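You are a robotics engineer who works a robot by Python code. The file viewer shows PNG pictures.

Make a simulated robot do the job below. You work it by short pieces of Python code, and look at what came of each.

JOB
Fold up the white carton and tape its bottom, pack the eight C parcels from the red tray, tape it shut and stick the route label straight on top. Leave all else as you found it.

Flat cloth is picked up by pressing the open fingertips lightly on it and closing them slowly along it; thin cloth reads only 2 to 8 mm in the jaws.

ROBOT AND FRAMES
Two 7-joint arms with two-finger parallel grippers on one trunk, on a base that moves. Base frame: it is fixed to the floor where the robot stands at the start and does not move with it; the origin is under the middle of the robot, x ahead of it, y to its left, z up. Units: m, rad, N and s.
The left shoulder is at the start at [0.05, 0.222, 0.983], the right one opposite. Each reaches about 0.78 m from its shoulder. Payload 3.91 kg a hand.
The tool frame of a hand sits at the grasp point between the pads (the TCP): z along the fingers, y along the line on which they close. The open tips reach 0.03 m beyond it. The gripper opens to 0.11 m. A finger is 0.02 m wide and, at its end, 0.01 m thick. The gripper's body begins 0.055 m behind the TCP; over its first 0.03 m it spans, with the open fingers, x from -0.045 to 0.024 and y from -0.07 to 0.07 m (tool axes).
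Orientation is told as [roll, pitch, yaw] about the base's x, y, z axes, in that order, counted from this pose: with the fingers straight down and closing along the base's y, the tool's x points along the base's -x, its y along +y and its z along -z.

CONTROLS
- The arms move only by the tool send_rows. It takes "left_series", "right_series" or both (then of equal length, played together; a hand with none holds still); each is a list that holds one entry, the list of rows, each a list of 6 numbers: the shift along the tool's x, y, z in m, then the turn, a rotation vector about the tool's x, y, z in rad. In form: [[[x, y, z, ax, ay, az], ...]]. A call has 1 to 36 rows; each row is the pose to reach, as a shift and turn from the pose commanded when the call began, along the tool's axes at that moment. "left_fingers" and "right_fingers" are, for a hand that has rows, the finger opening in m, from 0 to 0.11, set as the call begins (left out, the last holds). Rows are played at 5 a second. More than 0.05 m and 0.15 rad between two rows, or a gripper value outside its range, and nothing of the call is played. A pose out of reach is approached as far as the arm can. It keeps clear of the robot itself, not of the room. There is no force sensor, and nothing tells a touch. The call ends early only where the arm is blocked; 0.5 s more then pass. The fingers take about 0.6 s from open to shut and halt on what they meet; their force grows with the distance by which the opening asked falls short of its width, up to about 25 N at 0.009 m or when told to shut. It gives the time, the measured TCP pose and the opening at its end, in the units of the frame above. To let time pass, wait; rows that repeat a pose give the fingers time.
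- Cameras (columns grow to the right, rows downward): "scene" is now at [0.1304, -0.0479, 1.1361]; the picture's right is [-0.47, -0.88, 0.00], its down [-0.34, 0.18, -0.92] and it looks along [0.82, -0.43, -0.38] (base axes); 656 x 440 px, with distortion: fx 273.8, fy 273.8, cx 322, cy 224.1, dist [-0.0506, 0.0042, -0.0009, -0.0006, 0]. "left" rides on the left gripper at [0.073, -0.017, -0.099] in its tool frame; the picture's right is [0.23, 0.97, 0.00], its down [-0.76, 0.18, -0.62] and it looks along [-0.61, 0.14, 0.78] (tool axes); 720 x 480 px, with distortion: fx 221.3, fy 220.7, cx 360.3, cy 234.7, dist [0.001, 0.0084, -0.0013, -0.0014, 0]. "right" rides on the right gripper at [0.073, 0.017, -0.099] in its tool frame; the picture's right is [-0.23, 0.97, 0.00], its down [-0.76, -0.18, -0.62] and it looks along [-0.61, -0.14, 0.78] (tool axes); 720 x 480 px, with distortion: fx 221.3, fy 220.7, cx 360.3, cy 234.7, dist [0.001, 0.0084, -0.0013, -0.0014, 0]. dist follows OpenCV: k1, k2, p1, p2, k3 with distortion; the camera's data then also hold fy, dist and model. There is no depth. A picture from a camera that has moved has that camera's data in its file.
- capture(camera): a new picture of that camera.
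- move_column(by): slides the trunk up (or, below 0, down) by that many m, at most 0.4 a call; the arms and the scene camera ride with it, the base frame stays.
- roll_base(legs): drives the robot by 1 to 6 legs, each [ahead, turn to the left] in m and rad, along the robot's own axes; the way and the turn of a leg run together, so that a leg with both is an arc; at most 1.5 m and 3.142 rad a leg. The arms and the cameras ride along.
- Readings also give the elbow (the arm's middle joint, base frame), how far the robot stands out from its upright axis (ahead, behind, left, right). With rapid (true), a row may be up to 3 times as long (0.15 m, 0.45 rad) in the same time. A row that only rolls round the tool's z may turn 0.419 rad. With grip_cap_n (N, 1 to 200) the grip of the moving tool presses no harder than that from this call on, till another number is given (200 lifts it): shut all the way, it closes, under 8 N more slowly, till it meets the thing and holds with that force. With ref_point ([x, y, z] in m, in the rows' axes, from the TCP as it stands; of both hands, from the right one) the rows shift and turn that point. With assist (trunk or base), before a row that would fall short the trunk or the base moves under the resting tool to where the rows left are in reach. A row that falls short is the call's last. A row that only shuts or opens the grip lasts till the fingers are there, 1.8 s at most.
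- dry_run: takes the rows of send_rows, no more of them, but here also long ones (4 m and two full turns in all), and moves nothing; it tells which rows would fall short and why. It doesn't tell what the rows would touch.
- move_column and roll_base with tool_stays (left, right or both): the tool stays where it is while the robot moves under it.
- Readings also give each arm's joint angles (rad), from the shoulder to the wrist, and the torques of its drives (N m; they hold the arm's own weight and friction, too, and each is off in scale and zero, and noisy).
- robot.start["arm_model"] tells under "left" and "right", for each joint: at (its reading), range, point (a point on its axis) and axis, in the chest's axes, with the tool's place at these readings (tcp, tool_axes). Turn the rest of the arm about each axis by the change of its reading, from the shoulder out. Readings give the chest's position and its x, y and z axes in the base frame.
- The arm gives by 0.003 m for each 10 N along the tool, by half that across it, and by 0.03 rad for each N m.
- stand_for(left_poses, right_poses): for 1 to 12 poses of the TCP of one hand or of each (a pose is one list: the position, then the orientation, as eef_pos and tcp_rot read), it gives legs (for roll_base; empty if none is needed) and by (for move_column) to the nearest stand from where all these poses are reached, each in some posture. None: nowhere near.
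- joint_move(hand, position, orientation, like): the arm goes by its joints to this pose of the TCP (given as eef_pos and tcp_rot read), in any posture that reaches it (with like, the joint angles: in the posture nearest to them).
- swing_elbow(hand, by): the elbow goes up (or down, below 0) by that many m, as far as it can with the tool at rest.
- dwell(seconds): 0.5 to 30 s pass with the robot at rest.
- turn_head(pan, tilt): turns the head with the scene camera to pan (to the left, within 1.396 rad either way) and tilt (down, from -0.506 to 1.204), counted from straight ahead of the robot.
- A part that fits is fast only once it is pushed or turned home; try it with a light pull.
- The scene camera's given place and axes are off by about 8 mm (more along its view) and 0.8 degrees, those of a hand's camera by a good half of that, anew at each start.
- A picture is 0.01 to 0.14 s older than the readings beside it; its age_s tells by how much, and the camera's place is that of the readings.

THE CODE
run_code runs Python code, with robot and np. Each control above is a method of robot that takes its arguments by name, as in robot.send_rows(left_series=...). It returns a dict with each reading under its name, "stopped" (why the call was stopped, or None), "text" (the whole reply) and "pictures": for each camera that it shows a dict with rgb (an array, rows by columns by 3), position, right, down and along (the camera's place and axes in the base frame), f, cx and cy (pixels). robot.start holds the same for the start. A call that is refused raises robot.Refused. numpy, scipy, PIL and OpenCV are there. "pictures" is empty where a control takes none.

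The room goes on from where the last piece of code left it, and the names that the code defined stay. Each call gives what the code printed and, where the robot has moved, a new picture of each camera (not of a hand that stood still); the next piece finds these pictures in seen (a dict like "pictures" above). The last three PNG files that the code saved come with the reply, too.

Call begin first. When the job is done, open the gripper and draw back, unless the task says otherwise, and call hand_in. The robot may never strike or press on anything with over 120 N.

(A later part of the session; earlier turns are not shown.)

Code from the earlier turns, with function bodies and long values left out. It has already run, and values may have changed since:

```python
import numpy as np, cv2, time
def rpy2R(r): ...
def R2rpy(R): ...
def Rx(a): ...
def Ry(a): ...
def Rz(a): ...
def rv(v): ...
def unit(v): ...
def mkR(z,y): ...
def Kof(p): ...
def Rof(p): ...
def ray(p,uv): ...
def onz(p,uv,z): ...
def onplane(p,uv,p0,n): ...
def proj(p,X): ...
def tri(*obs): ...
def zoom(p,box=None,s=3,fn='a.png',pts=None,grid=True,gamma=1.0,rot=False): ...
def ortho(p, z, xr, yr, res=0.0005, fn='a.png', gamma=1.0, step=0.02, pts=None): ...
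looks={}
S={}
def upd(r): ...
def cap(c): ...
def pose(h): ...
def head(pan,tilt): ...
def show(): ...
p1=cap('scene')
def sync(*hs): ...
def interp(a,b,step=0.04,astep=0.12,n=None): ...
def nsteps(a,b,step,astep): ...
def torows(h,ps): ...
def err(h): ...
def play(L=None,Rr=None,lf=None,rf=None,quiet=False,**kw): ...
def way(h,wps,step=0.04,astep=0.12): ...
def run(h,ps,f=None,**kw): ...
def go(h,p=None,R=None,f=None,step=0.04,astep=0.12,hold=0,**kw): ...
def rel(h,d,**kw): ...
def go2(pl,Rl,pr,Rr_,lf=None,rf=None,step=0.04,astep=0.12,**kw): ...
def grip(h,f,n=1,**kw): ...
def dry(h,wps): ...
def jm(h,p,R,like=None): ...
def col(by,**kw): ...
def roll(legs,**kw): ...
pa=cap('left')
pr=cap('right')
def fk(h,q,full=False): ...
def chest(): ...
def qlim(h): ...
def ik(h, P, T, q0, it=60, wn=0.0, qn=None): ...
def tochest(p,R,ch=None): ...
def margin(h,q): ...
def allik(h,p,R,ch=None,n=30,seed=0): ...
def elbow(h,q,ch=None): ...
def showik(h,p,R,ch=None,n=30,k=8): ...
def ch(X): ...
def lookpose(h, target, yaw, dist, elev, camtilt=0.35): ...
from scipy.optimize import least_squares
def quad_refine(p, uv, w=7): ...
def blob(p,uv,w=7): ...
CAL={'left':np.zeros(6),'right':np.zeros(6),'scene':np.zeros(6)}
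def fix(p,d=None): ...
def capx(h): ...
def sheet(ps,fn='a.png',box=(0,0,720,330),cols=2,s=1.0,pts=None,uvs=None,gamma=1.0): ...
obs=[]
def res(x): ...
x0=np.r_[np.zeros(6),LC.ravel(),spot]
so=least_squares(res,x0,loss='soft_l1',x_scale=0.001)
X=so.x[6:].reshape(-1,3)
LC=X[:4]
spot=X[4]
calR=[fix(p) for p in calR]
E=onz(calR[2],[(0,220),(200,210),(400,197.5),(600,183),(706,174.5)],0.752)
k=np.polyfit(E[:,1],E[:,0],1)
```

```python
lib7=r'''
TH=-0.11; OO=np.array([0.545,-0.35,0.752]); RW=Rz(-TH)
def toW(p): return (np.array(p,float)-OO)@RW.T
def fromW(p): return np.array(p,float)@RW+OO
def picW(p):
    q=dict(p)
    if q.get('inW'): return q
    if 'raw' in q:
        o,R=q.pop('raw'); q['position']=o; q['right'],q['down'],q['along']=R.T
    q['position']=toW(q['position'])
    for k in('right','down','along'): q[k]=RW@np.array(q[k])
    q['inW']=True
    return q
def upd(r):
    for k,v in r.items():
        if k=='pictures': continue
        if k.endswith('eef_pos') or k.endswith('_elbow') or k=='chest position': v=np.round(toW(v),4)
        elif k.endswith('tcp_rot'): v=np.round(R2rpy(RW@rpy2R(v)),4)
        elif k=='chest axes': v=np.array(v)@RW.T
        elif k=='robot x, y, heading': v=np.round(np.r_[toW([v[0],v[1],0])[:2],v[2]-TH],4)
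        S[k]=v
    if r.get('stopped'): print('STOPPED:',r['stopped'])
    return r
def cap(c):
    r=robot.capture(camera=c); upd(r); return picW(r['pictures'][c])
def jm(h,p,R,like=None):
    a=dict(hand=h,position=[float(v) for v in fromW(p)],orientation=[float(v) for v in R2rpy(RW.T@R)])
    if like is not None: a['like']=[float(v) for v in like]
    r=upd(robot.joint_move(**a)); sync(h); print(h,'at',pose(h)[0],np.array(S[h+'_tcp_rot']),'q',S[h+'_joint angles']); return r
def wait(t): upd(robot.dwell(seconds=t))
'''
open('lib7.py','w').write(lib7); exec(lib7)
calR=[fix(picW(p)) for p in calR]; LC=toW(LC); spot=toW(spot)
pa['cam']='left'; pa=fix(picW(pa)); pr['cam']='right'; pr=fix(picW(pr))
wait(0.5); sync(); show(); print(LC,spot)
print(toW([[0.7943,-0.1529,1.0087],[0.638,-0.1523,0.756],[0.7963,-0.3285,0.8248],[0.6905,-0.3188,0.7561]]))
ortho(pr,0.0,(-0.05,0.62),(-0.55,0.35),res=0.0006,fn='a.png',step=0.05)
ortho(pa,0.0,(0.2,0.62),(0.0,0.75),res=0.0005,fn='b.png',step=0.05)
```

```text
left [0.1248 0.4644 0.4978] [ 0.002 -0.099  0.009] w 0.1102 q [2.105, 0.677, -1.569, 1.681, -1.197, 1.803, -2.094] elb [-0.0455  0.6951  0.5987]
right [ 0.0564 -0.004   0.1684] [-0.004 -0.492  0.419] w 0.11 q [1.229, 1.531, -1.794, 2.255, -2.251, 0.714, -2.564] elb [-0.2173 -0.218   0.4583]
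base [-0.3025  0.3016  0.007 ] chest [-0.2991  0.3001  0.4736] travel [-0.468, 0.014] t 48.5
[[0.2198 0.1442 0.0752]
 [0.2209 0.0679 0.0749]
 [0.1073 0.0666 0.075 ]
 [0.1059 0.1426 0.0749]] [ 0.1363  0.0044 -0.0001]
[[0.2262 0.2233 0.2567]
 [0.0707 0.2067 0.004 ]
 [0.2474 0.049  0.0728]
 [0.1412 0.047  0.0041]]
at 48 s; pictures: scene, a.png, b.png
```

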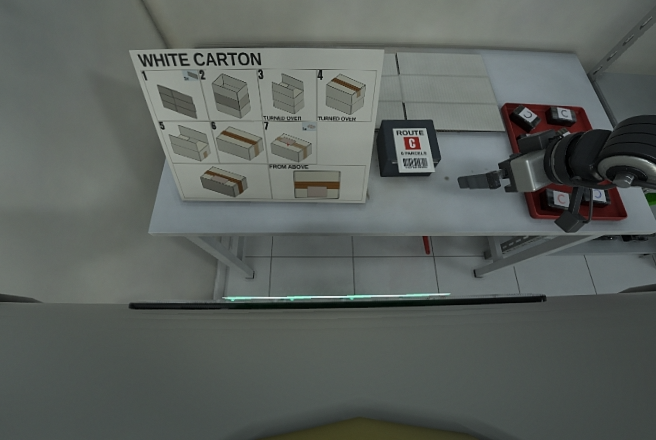

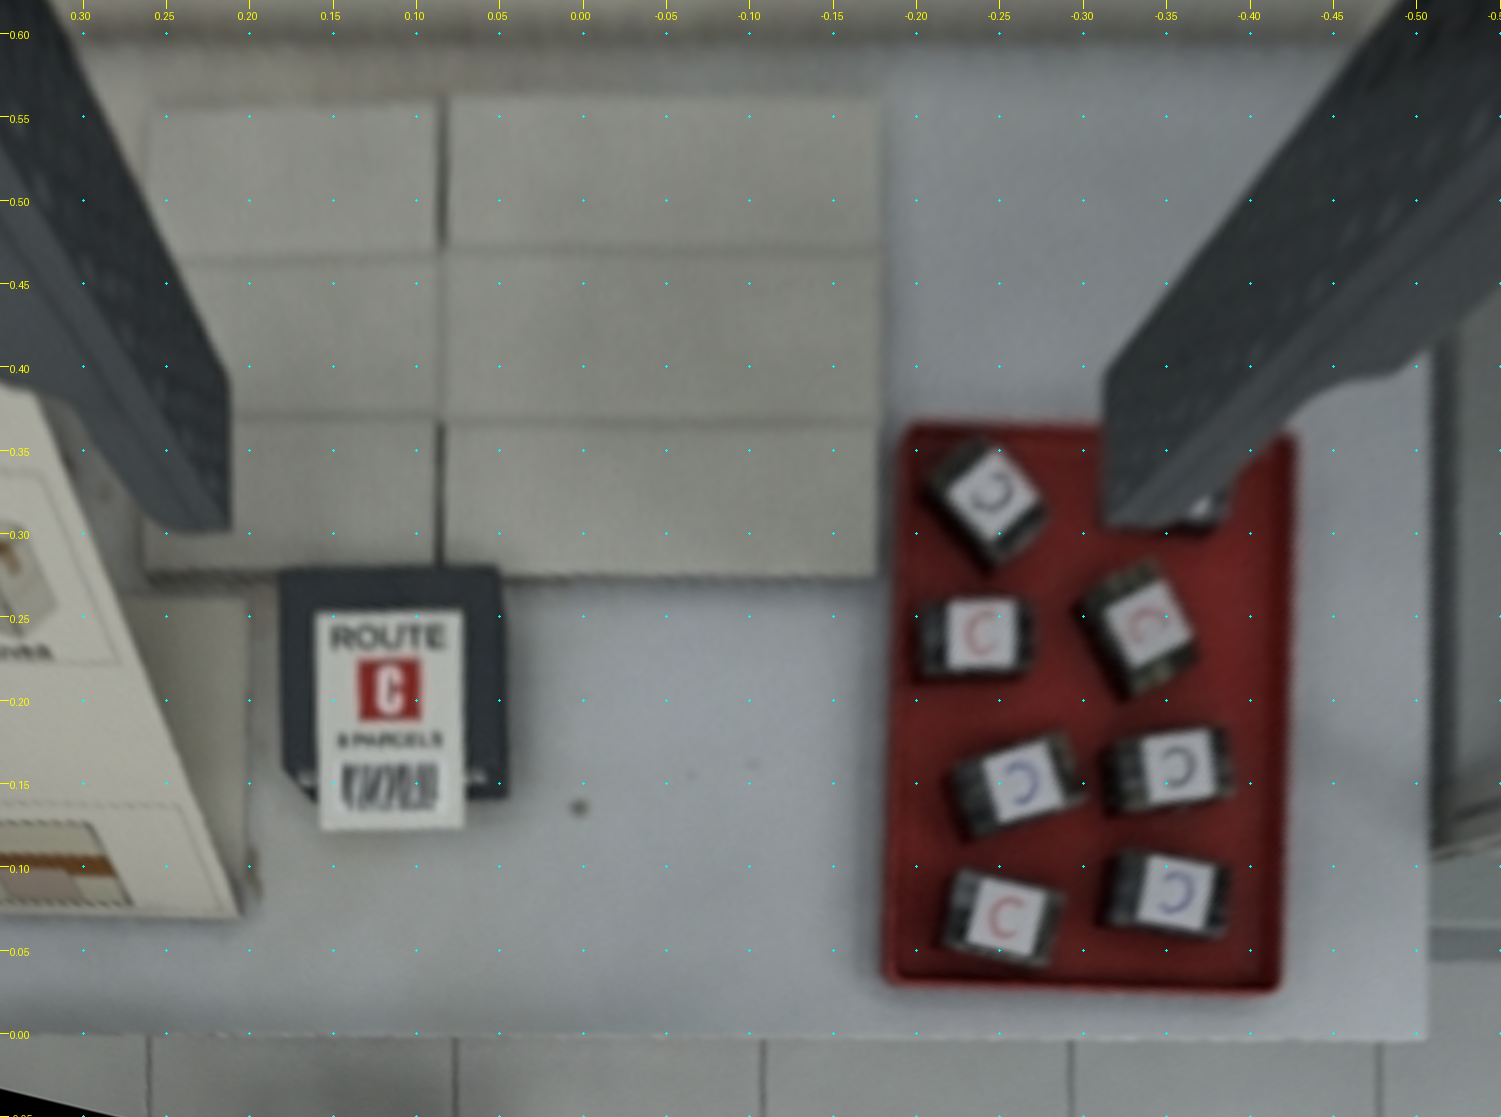

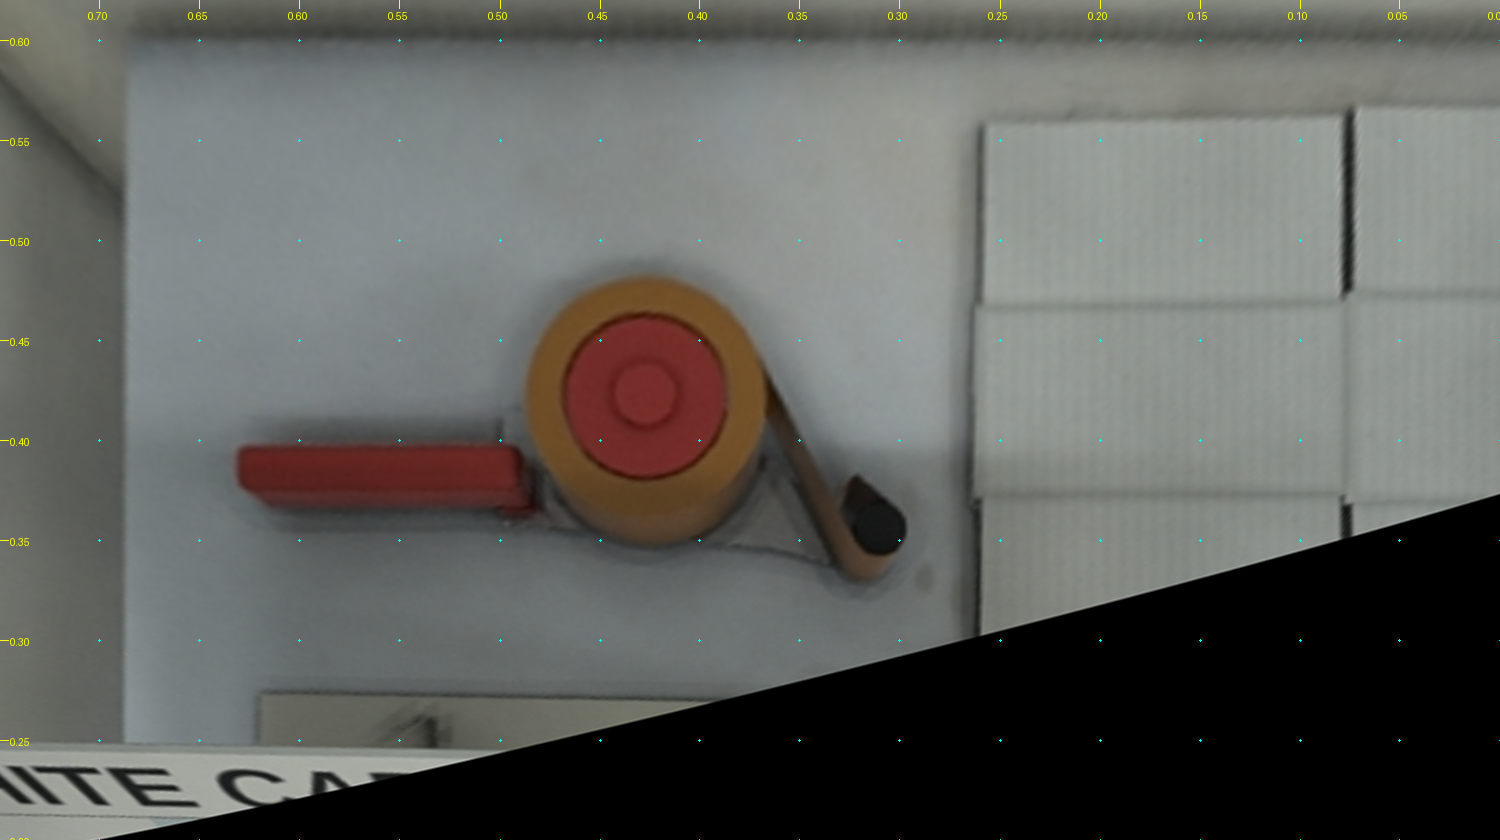

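```python
lib8=r'''
def box(x,y,z): return (np.array([np.mean(x),np.mean(y),np.mean(z)]),np.eye(3),np.array([x[1]-x[0],y[1]-y[0],z[1]-z[0]])/2)
_d=np.array([0.226-0.07,0,0.257]); _l=np.linalg.norm(_d); _d/=_l
OBS={'table':box((0,0.6),(-0.51,0.69),(-0.04,0)),'wall':box((0.61,0.9),(-2,2),(-1,2)),'lwall':box((-2,1),(0.76,1),(-1,2)),
 'card':(np.array([0.148,0.42,0.1285]),np.column_stack([_d,[0,1,0],np.cross(_d,[0,1,0])]),np.array([_l/2,0.215,0.004])),
 'cardleg':box((0.15,0.27),(0.28,0.55),(0,0.12)),
 'disp':box((0.105,0.25),(0.045,0.167),(0,0.076)),'tray':box((0.025,0.36),(-0.42,-0.18),(0,0.04)),'shelf':box((0.08,0.6),(-1.5,-0.53),(-1,1.2))}
def handpts(h,w=0.11):
    P=[]
    for s in(-1,1):
        for z in(0.025,0.01,-0.005):
            for x in(-0.005,0.005): P.append([x,s*(w/2+0.005),z,0.005])
        for z in(-0.02,-0.035,-0.05): P.append([0,s*(w/2+0.008),z,0.011])
    for y in(-0.055,-0.03,0,0.03,0.055):
        for x in(-0.03,0.009):
            for z in(-0.07,-0.1): P.append([x,y,z,0.017])
    for z in(-0.13,-0.16,-0.19): P.append([0,0,z,0.045])
    s=1 if h=='right' else -1
    P.append([0.082,0.019*s,-0.11,0.027]); P.append([0.055,0.012*s,-0.135,0.015])
    return np.array(P)
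def spheres(h,q,ch=None,w=0.11):
    c,C=ch or chest(); P,T,pts,ax=fk(h,q,True); H=handpts(h,w)
    X=[np.c_[H[:,:3]@T.T+P,H[:,3]]]
    for a,b,r in((1,3,0.05),(3,5,0.043)):
        s=np.linspace(0,1,8)[:,None]; X.append(np.c_[pts[a]*(1-s)+pts[b]*s,np.full(8,r)])
    X=np.vstack(X); X[:,:3]=X[:,:3]@C.T+c
    return X
def sdist(X,o):
    c,R,hs=o; d=np.abs((X[:,:3]-c)@R)-hs
    return np.linalg.norm(np.maximum(d,0),axis=1)+np.minimum(d.max(1),0)-X[:,3]
def clear(X,obs=None,skip=()):
    obs=OBS if obs is None else obs
    r={k:float(sdist(X,o).min()) for k,o in obs.items() if k not in skip}
    k=min(r,key=r.get); return round(r[k],3),k
def simpath(h,ps,q=None,ch=None,w=0.11,skip=(),obs=None,verbose=True,qn=None):
    q=np.array(S[h+'_joint angles'] if q is None else q,float); worst=(9,''); me=0; mm=9; qs=[]
    for i,(p,R) in enumerate(ps):
        P,T=tochest(p,R,ch); q,e=ik(h,P,T,q); qs.append(q); me=max(me,e); mm=min(mm,margin(h,q).min())
        c=clear(spheres(h,q,ch,w),obs,skip)
        if c[0]<worst[0]: worst=c+(i,)
    if verbose: print(h,'n',len(ps),'ikerr %.3f margin %.2f'%(me,mm),'clear',worst,'q',np.round(q,2))
    return qs,me,mm,worst
'''
open('lib8.py','w').write(lib8); exec(lib8)
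go('right',[0.05,-0.1,0.33],rpy2R([0,0,0]))
roll([[0.13,0]]); show()
for t in [([0.33,0.33,0.27],rpy2R([0,-0.3,0.2])),([0.36,0.30,0.18],rpy2R([0,-0.1,0.5])),([0.36,0.22,0.14],rpy2R([0,-0.4,1.2]))]:
    showik('left',*t,k=3); simpath('left',way('left',[([0.36,0.3,0.4],None),t])); print(dry('left',[([0.36,0.3,0.4],None),t]))
```

```text
right at [ 0.0466 -0.1013  0.3287] rpy [ 0.004 -0.007 -0.   ] err mm [-3.4 -1.3 -1.3] rot [ 0.004 -0.007  0.   ] w 0.11
base [-0.1725  0.3016  0.01  ]
left [0.2554 0.4665 0.498 ] [ 0.002 -0.097  0.009] w 0.1102 q [2.105, 0.677, -1.569, 1.681, -1.197, 1.803, -2.093] elb [0.0866 0.6973 0.5983]
right [ 0.1777 -0.1005  0.3284] [ 0.002 -0.008  0.   ] w 0.11 q [1.531, 1.538, -1.375, 2.009, -1.506, 1.703, -2.656] elb [-0.0872 -0.213   0.4788]
base [-0.1725  0.3016  0.01  ] chest [-0.1701  0.3031  0.4744] travel [-0.468, 0.014] t 51.8
[ 1.83  0.2  -1.98  1.54 -1.61  1.21 -1.6 ] m 0.59 elb [0.17 0.57 0.54]
[ 1.36  0.25 -1.38  1.54 -2.08  1.66 -1.73] m 0.35 elb [0.16 0.58 0.42]
[ 1.31  0.24 -1.31  1.54  1.   -1.71  1.38] m 0.30 elb [0.16 0.58 0.4 ]
left n 10 ikerr 0.000 margin 0.25 clear (0.036, 'lwall', 0) q [ 1.76  0.23 -1.89  1.54 -1.68  1.28 -1.61]
every row is in reach
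[ 1.22  0.02 -1.33  1.01 -2.09  1.56 -1.7 ] m 0.42 elb [0.16 0.51 0.38]
[ 1.22  0.02 -1.33  1.01  1.05 -1.56  1.44] m 0.42 elb [0.16 0.51 0.38]
[ 1.5   0.01 -1.86  1.01 -1.58  1.28 -1.62] m 0.41 elb [0.17 0.51 0.45]
left n 12 ikerr 0.000 margin 0.25 clear (0.036, 'lwall', 0) q [ 1.52  0.   -1.9   1.01 -1.54  1.26 -1.62]
every row is in reach
left n 17 ikerr 0.030 margin 0.00 clear (0.021, 'cardleg', 16) q [ 1.23 -0.4  -1.57  0.52 -2.18  1.54 -0.97]
left hand would fall short: row 4 (row 4: joint 2 at its end (1 is at the shoulder); short by 0.047 m and 0.209 rad; no clear posture reaches the last pose from here; it does with the base 0.1 m ahead and 0.0 to the left; it does with the tool turned by [-0.227, -0.436, -0.209] rad about the base axes; with assist the robot looks for a place from which the rows are in reach)
at 52 s; pictures: scene, right, left
```

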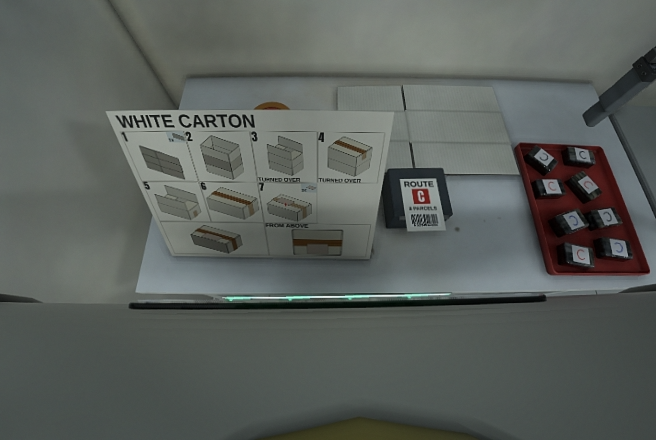

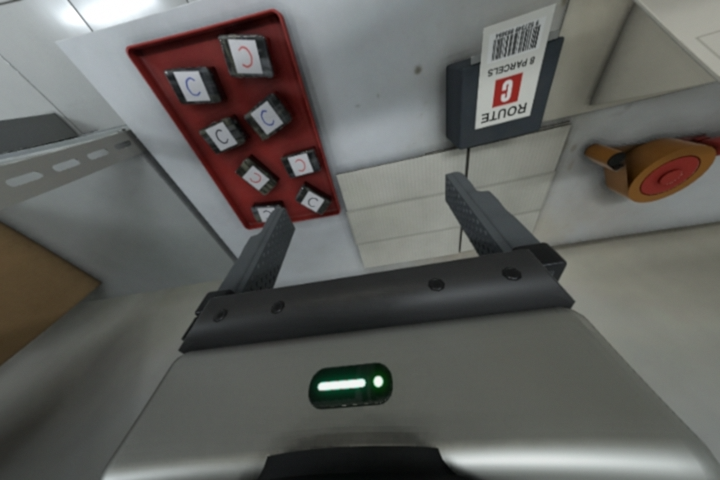

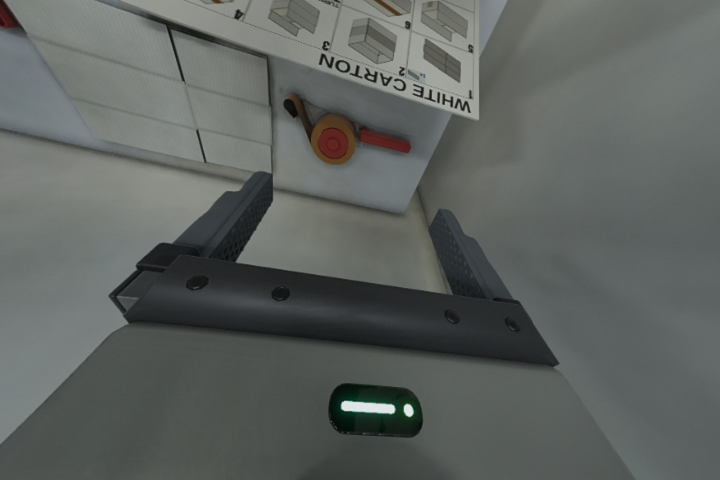

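```python
print(toW(onz(looks[0.0],[(212,436),(262,318),(230,400)],0.0)))
calL=[capx('left')]
go('left',[0.36,0.33,0.42],rpy2R([0,-0.05,0.2])); calL.append(capx('left'))
go('left',[0.37,0.31,0.20],rpy2R([0,-0.0,0.5])); wait(0.5); g1=capx('left'); calL.append(g1)
zoom(g1,(200,0,560,240),4.5,'a.png',gamma=0.7); show()
```

```text
[[-0.0213  0.7488 -0.752 ]
 [ 0.542   0.7326 -0.752 ]
 [ 0.1115  0.734  -0.752 ]]
left at [0.3606 0.3296 0.4183] rpy [ 0.001 -0.05   0.202] err mm [ 0.6 -0.4 -1.7] rot [0.001 0.    0.002] w 0.1102
left at [0.3692 0.3096 0.2002] rpy [ 0.001 -0.001  0.5  ] err mm [-0.8 -0.4  0.2] rot [ 0.001 -0.     0.   ] w 0.1102
left [0.3691 0.3095 0.2005] [-0.001 -0.001  0.496] w 0.1102 q [1.525, 0.019, -1.836, 0.92, -1.443, 1.332, -1.761] elb [0.1772 0.5113 0.456 ]
right [ 0.1777 -0.1005  0.3285] [ 0.002 -0.008  0.   ] w 0.11 q [1.532, 1.536, -1.374, 2.009, -1.504, 1.705, -2.656] elb [-0.0889 -0.2155  0.4754]
base [-0.1721  0.3016  0.01  ] chest [-0.1701  0.3031  0.4739] travel [-0.468, 0.014] t 55.5
at 55 s; pictures: scene, left, a.png
```

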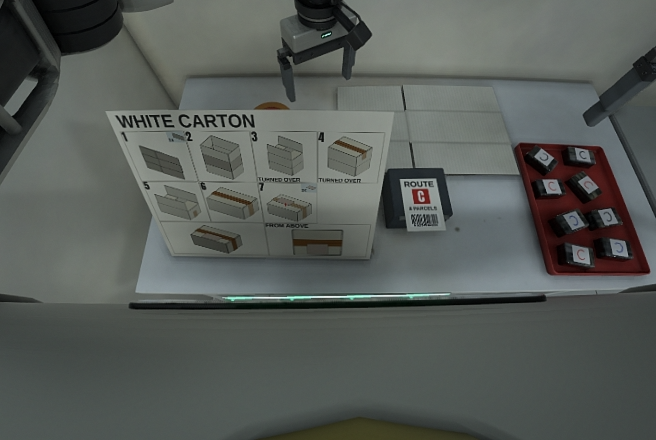

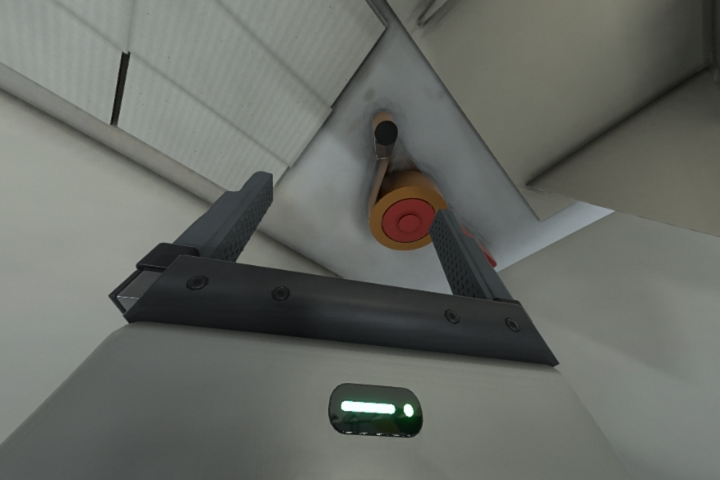

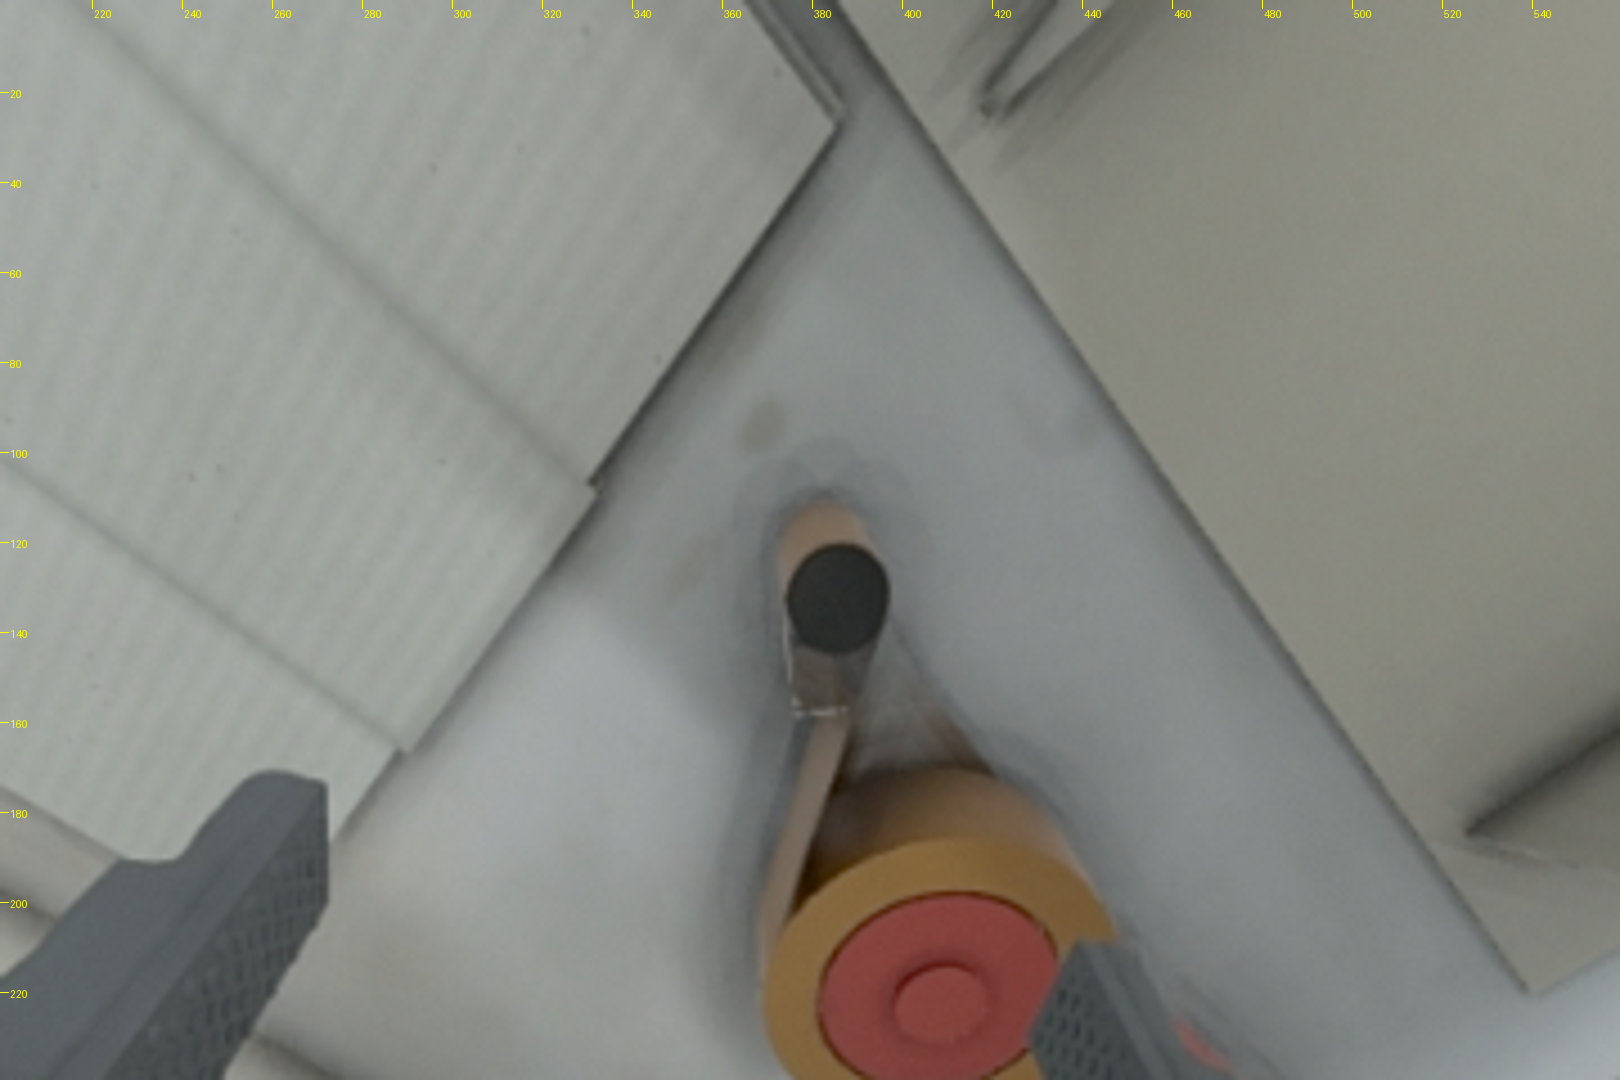

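```python
OBS['lwall']=box((-2,1),(0.75,1),(-1,2))
OBS['gun']=box((0.32,0.47),(0.30,0.62),(0,0.06))
t=[([0.385,0.315,0.115],rpy2R([0,0,0.3]))]
simpath('left',way('left',t)); print(dry('left',t))
t2=[([0.40,0.36,0.125],rpy2R([0,0,-0.8]))]
simpath('left',way('left',t+t2)); print(dry('left',t+t2))
```

```text
left n 3 ikerr 0.000 margin 0.28 clear (0.025, 'gun', 2) q [ 1.33 -0.13 -1.86  0.55 -1.47  1.23 -2.16]
every row is in reach
left n 13 ikerr 0.072 margin 0.00 clear (0.025, 'gun', 2) q [ 1.5   0.14 -2.06  0.91 -1.42  1.1  -3.  ]
left hand would fall short: row 3 (row 3: joint 7 at its end (1 is at the shoulder); short by 0.012 m and 0.262 rad; another posture of the arm reaches the last pose; with assist the robot looks for a place from which the rows are in reach)
at 55 s; pictures: scene
```

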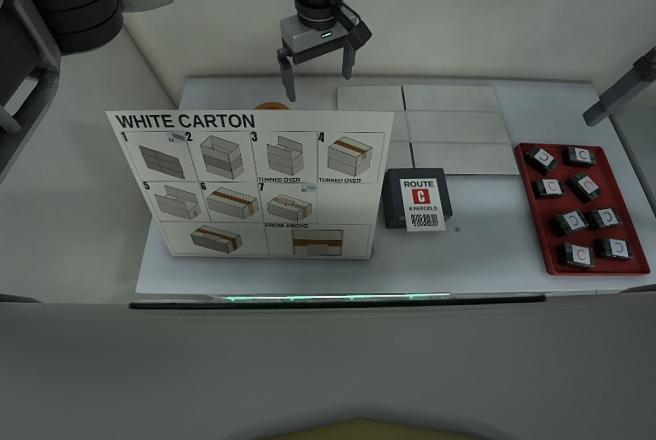

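```python
go('left',*t[0]); wait(0.5); g2=capx('left'); calL.append(g2)
zoom(g2,(290,40,470,200),7,'a.png',gamma=0.7)
t3=[([0.35,0.29,0.12],rpy2R([0,-0.25,1.4]))]
simpath('left',way('left',t3)); print(dry('left',t3))
t3=[([0.35,0.31,0.12],rpy2R([0,0,1.6]))]
simpath('left',way('left',t3)); print(dry('left',t3))
```

```text
left at [0.3852 0.3162 0.1158] rpy [-0.004 -0.001  0.298] err mm [0.2 1.2 0.8] rot [-0.004 -0.002 -0.002] w 0.1102
left n 10 ikerr 0.000 margin 0.15 clear (0.015, 'cardleg', 9) q [ 1.37 -0.25 -2.    0.63 -1.58  1.36 -0.81]
every row is in reach
left n 11 ikerr 0.000 margin 0.29 clear (0.015, 'cardleg', 10) q [ 1.39  0.   -1.91  0.9  -1.5   1.19 -0.63]
every row is in reach
at 57 s; pictures: scene, left, a.png
```

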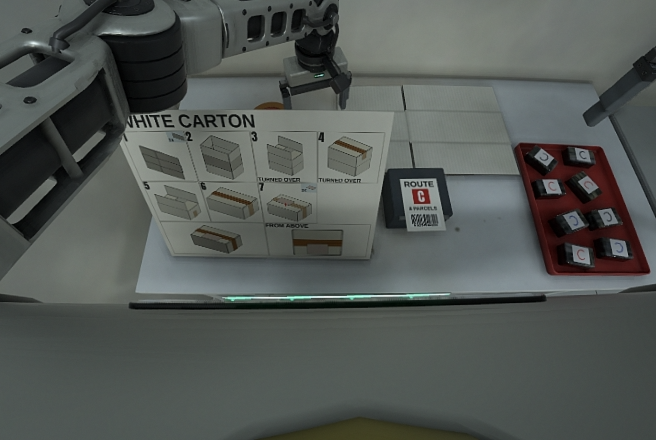

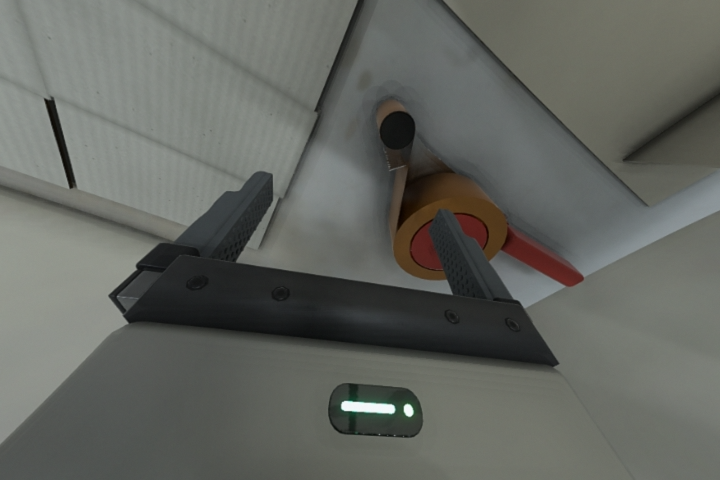

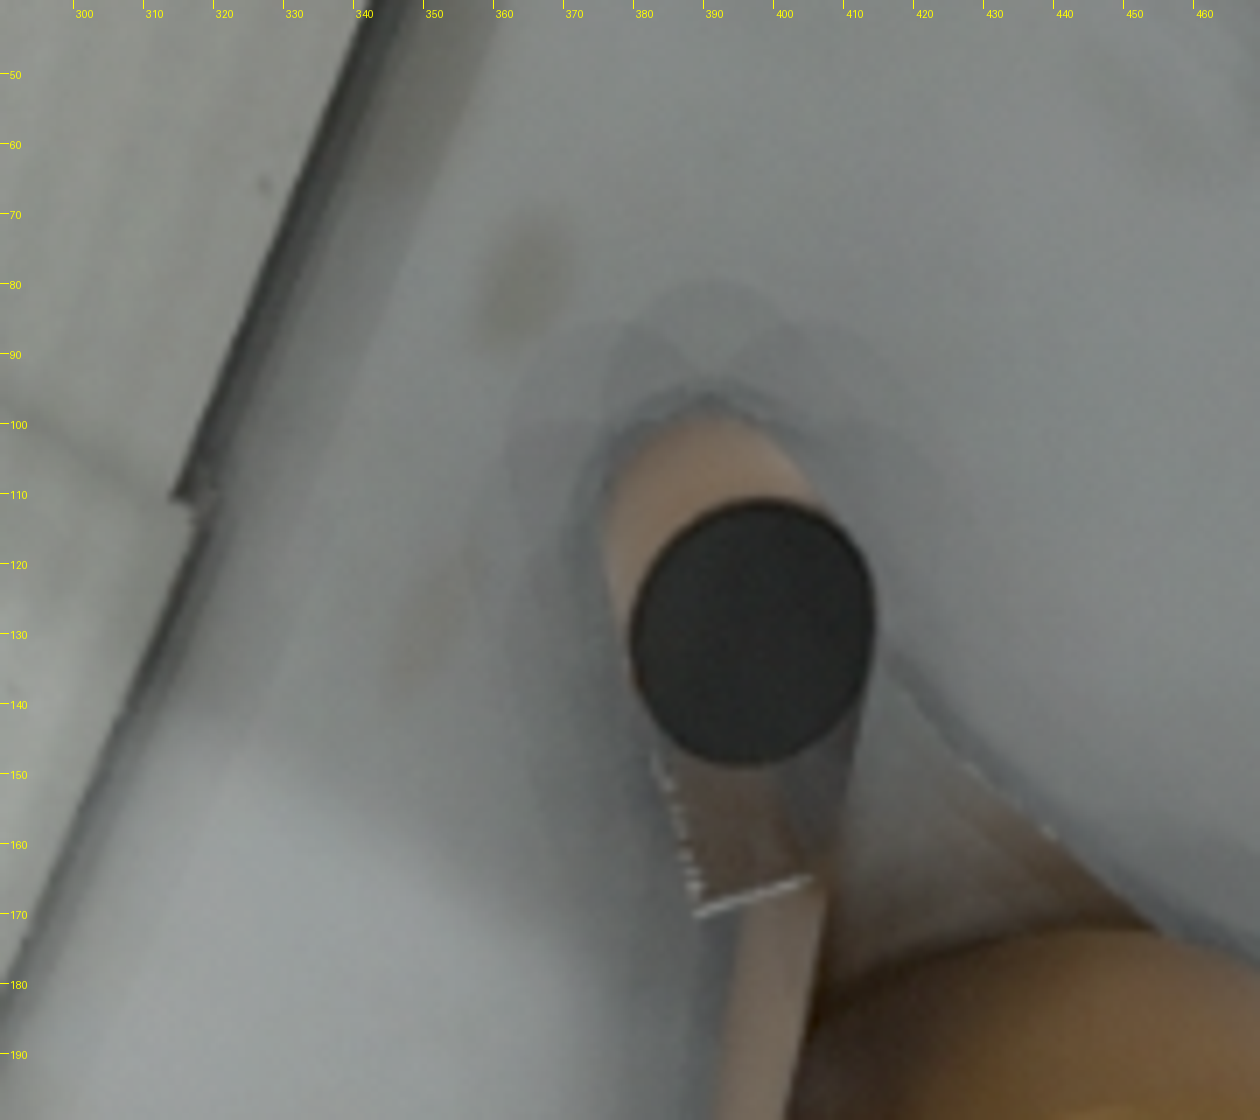

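```python
go('left',[0.36,0.33,0.42],rpy2R([0,-0.05,0.2])); 
go('left',[0.24,0.36,0.40],rpy2R([0,-0.1,0.2]))
go('right',[0.22,0.02,0.38],rpy2R([0,-0.1,-0.2])); show()
roll([[-0.28,0]])
roll([[0,-0.95],[0.41,0],[0,0.94]]); show()
```

```text
left at [0.3598 0.3311 0.4222] rpy [ 0.001 -0.054  0.197] err mm [-0.2  1.1  2.2] rot [ 0.002 -0.004 -0.003] w 0.1102
left at [0.2401 0.3607 0.3995] rpy [-0.001 -0.105  0.199] err mm [ 0.1  0.7 -0.5] rot [ 0.    -0.005 -0.001] w 0.1102
right at [0.2179 0.0215 0.3815] rpy [ 0.001 -0.101 -0.199] err mm [-2.1  1.5  1.5] rot [ 0.001 -0.001  0.001] w 0.11
left [0.2402 0.3606 0.3992] [ 0.002 -0.104  0.198] w 0.1102 q [1.977, 0.424, -1.672, 1.785, -1.297, 1.56, -1.611] elb [0.1371 0.6311 0.5825]
right [0.2179 0.0215 0.3815] [ 0.001 -0.101 -0.199] w 0.11 q [1.613, 1.168, -1.279, 2.059, -1.489, 1.808, -2.039] elb [ 0.0213 -0.1847  0.4862]
base [-0.1721  0.3016  0.01  ] chest [-0.1702  0.3029  0.4749] travel [-0.468, 0.014] t 61.5
base [-0.4459  0.2978  0.006 ]
STOPPED: stopped in leg 2: the robot was blocked (the scanner: something stands in the base's way); the commanded pose is now the measured one
base [-0.2428  0.015  -0.951 ]
left [ 0.0404 -0.2853  0.3992] [ 0.001 -0.103 -0.758] w 0.1102 q [1.977, 0.424, -1.672, 1.784, -1.297, 1.56, -1.611] elb [ 0.1998 -0.0433  0.5835]
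right [-0.2507 -0.4638  0.3805] [ 0.001 -0.103 -1.154] w 0.11 q [1.611, 1.168, -1.278, 2.058, -1.491, 1.806, -2.042] elb [-0.5329 -0.4186  0.4855]
base [-0.2428  0.015  -0.951 ] chest [-0.2439  0.0144  0.4749] travel [-0.469, 0.014] t 73.0
at 73 s; pictures: scene, right, left
```

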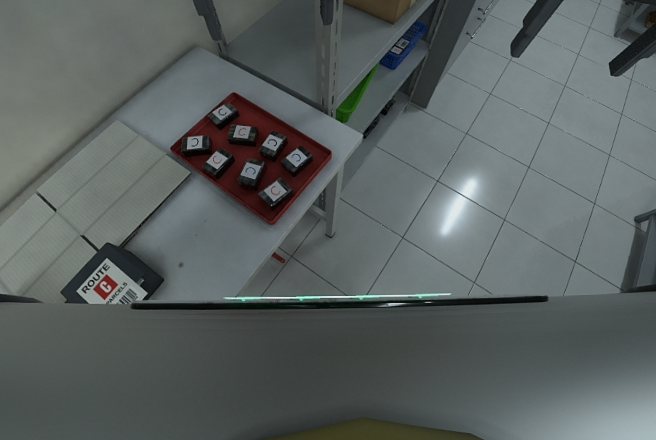

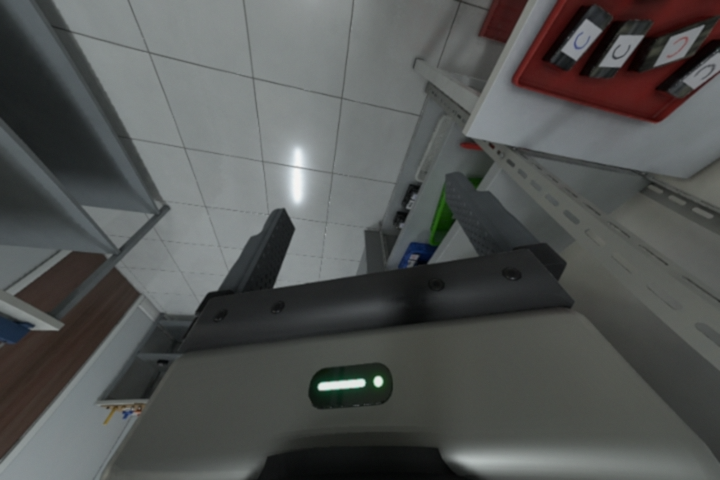

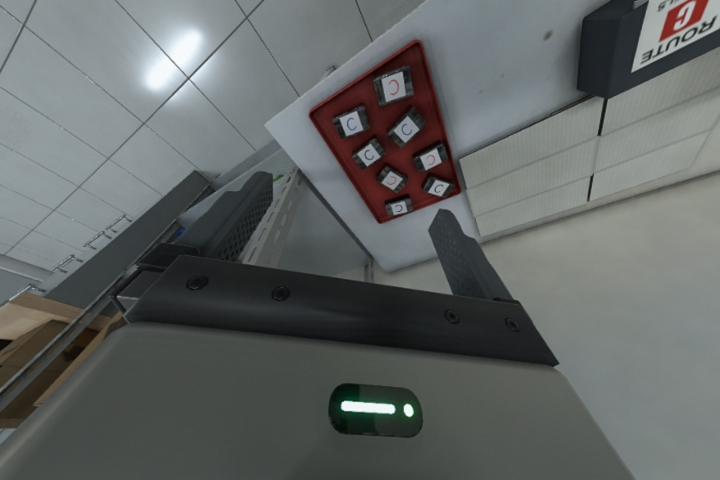

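```python
print(S['text'])
print('dustpan handle',toW(onz(p1,[(397,368),(389,347),(365,355),(409,345)],0.02)))
print('shelf post',tri((capx('scene'),(331,110)),(picW(p1),(514,256))))
```

```text
time_s: 73.0
left_eef_pos: [0.5538, -0.638, 1.1512]
left_tcp_rot: [0.001, -0.103, -0.868]
left_width: 0.1102
left_joint angles: [1.977, 0.424, -1.672, 1.784, -1.297, 1.56, -1.611]
left_joint torques: [11.34, -0.71, 5.82, -2.21, 0.19, -0.14, 0.12]
left_elbow: [0.7388, -0.415, 1.3355]
right_eef_pos: [0.2449, -0.7835, 1.1325]
right_tcp_rot: [0.001, -0.103, -1.264]
right_width: 0.11
right_joint angles: [1.611, 1.168, -1.278, 2.058, -1.491, 1.806, -2.042]
right_joint torques: [9.05, -0.13, 5.11, -0.43, -0.06, -0.05, 0.01]
right_elbow: [-0.0306, -0.7076, 1.2375]
trunk travel left (down, up): [-0.469, 0.014]
robot x, y, heading: [0.3053, -0.3084, -1.061]
stands out: [0.452, 0.293, 0.383, 0.555]
chest position: [0.3042, -0.3089, 1.2269]
chest axes: [[0.4915, -0.8709, 0.0], [0.8709, 0.4915, 0.0], [0.0, 0.0, 1.0]]
head pan, tilt: [0.0, 1.201]
stopped in leg 2: the robot was blocked (the scanner: something stands in the base's way); the commanded pose is now the measured one
dustpan handle [[ 0.1626 -0.2209 -0.732 ]
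 [ 0.2771 -0.225  -0.732 ]
 [ 0.2599 -0.0874 -0.732 ]
 [ 0.2661 -0.3334 -0.732 ]]
shelf post (array([ 0.129 , -0.5399, -0.0312]), [0.0035, 0.0035])
at 73 s; pictures: none, as the robot has not moved
```

```python
roll([[-0.12,0],[0,-0.55],[0.15,0]])
b=S['robot x, y, heading']; roll([[0,-b[2]]])
b=S['robot x, y, heading']; roll([[-0.16-b[0],-b[2]]]); show()
```

```text
base [-0.3034 -0.0344 -1.498 ]
base [-0.3016 -0.0306 -0.005 ]
base [-0.1622 -0.0378  0.005 ]
left [0.2478 0.0202 0.3998] [ 0.002 -0.101  0.193] w 0.1102 q [1.977, 0.424, -1.672, 1.784, -1.297, 1.56, -1.611] elb [0.1443 0.2925 0.584 ]
right [ 0.2234 -0.3199  0.38  ] [-0.    -0.101 -0.202] w 0.11 q [1.609, 1.169, -1.276, 2.059, -1.491, 1.806, -2.042] elb [ 0.0181 -0.5221  0.4858]
base [-0.1622 -0.0378  0.005 ] chest [-0.1632 -0.0347  0.4747] travel [-0.469, 0.014] t 82.9
at 83 s; pictures: scene, right, left
```

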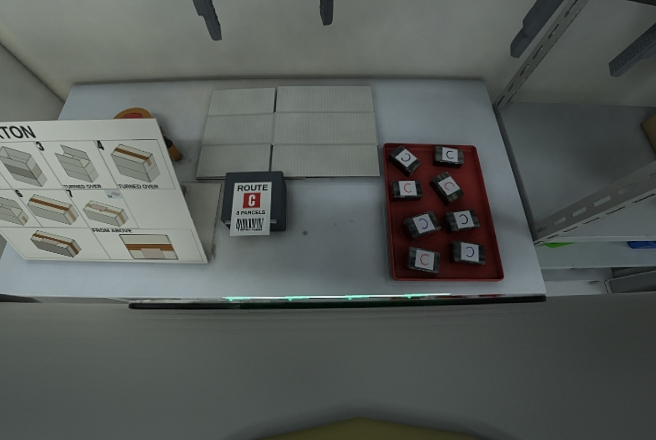

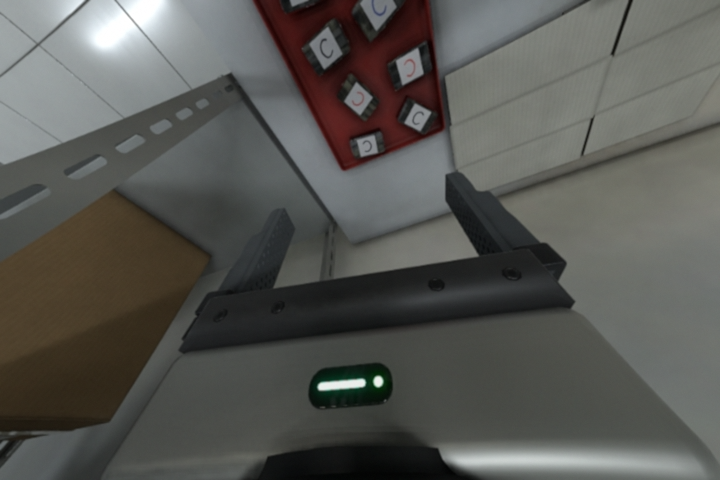

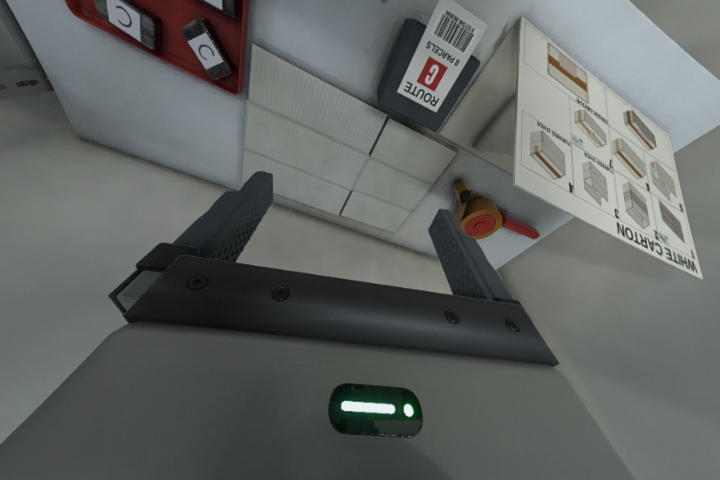

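```python
OBS['shelf']=box((0.10,0.6),(-1.5,-0.52),(-1,1.2))
calL=[capx('left')]
go('right',[0.2,-0.24,0.33],rpy2R([0,-0.1,0.2]))
ts=[([0.16,0.05,0.25],rpy2R([0,-0.1,0.0])),([0.14,0.06,0.22],rpy2R([0,0,1.3])),([0.14,0.06,0.22],rpy2R([0,0,2.4])),([0.12,0.06,0.2],rpy2R([0,0,3.1])),([0.12,0.06,0.22],rpy2R([0,0,1.3])),([0.12,0.05,0.17],rpy2R([0,-0.4,0.2]))]
simpath('left',way('left',ts)); print(dry('left',ts[:4]))
```

```text
right at [ 0.1993 -0.2385  0.3304] rpy [ 0.007 -0.103  0.202] err mm [-0.7  1.5  0.4] rot [ 0.007 -0.002  0.003] w 0.11
left n 57 ikerr 0.000 margin 0.14 clear (0.064, 'disp', 56) q [ 1.68  0.25 -2.24  2.37 -2.27  1.37 -0.64]
every row is in reach
at 84 s; pictures: scene, right
```

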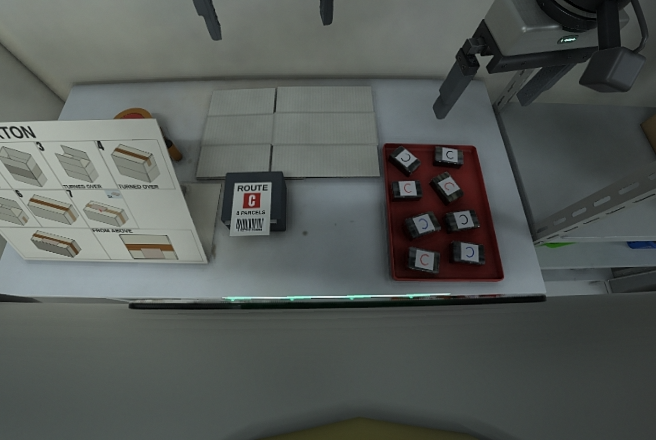

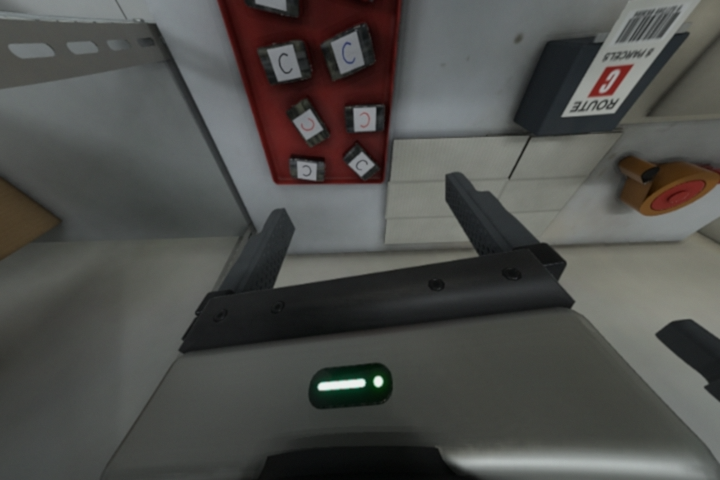

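```python
calS=[]
for pan,tilt in [(0,1.2),(0.6,1.1),(-0.3,1.0),(0.2,0.7)]:
    head(pan,tilt); calS.append(capx('scene'))
head(0,1.1)
for t in ts:
    go('left',*t,quiet=True); wait(0.5); calL.append(capx('left'))
obsL=[np.vstack([quad_refine(p,proj(p,LC),6),blob(p,proj(p,spot),8)]) for p in calL]
sheet(calL,uvs=obsL)
obsS=[np.vstack([quad_refine(p,proj(p,LC),6),blob(p,proj(p,spot),8)]) for p in calS]
sheet(calS,'b.png',box=(0,0,656,440),uvs=obsS)
```

```text
at 107 s; pictures: scene, left, a.png, b.png
```

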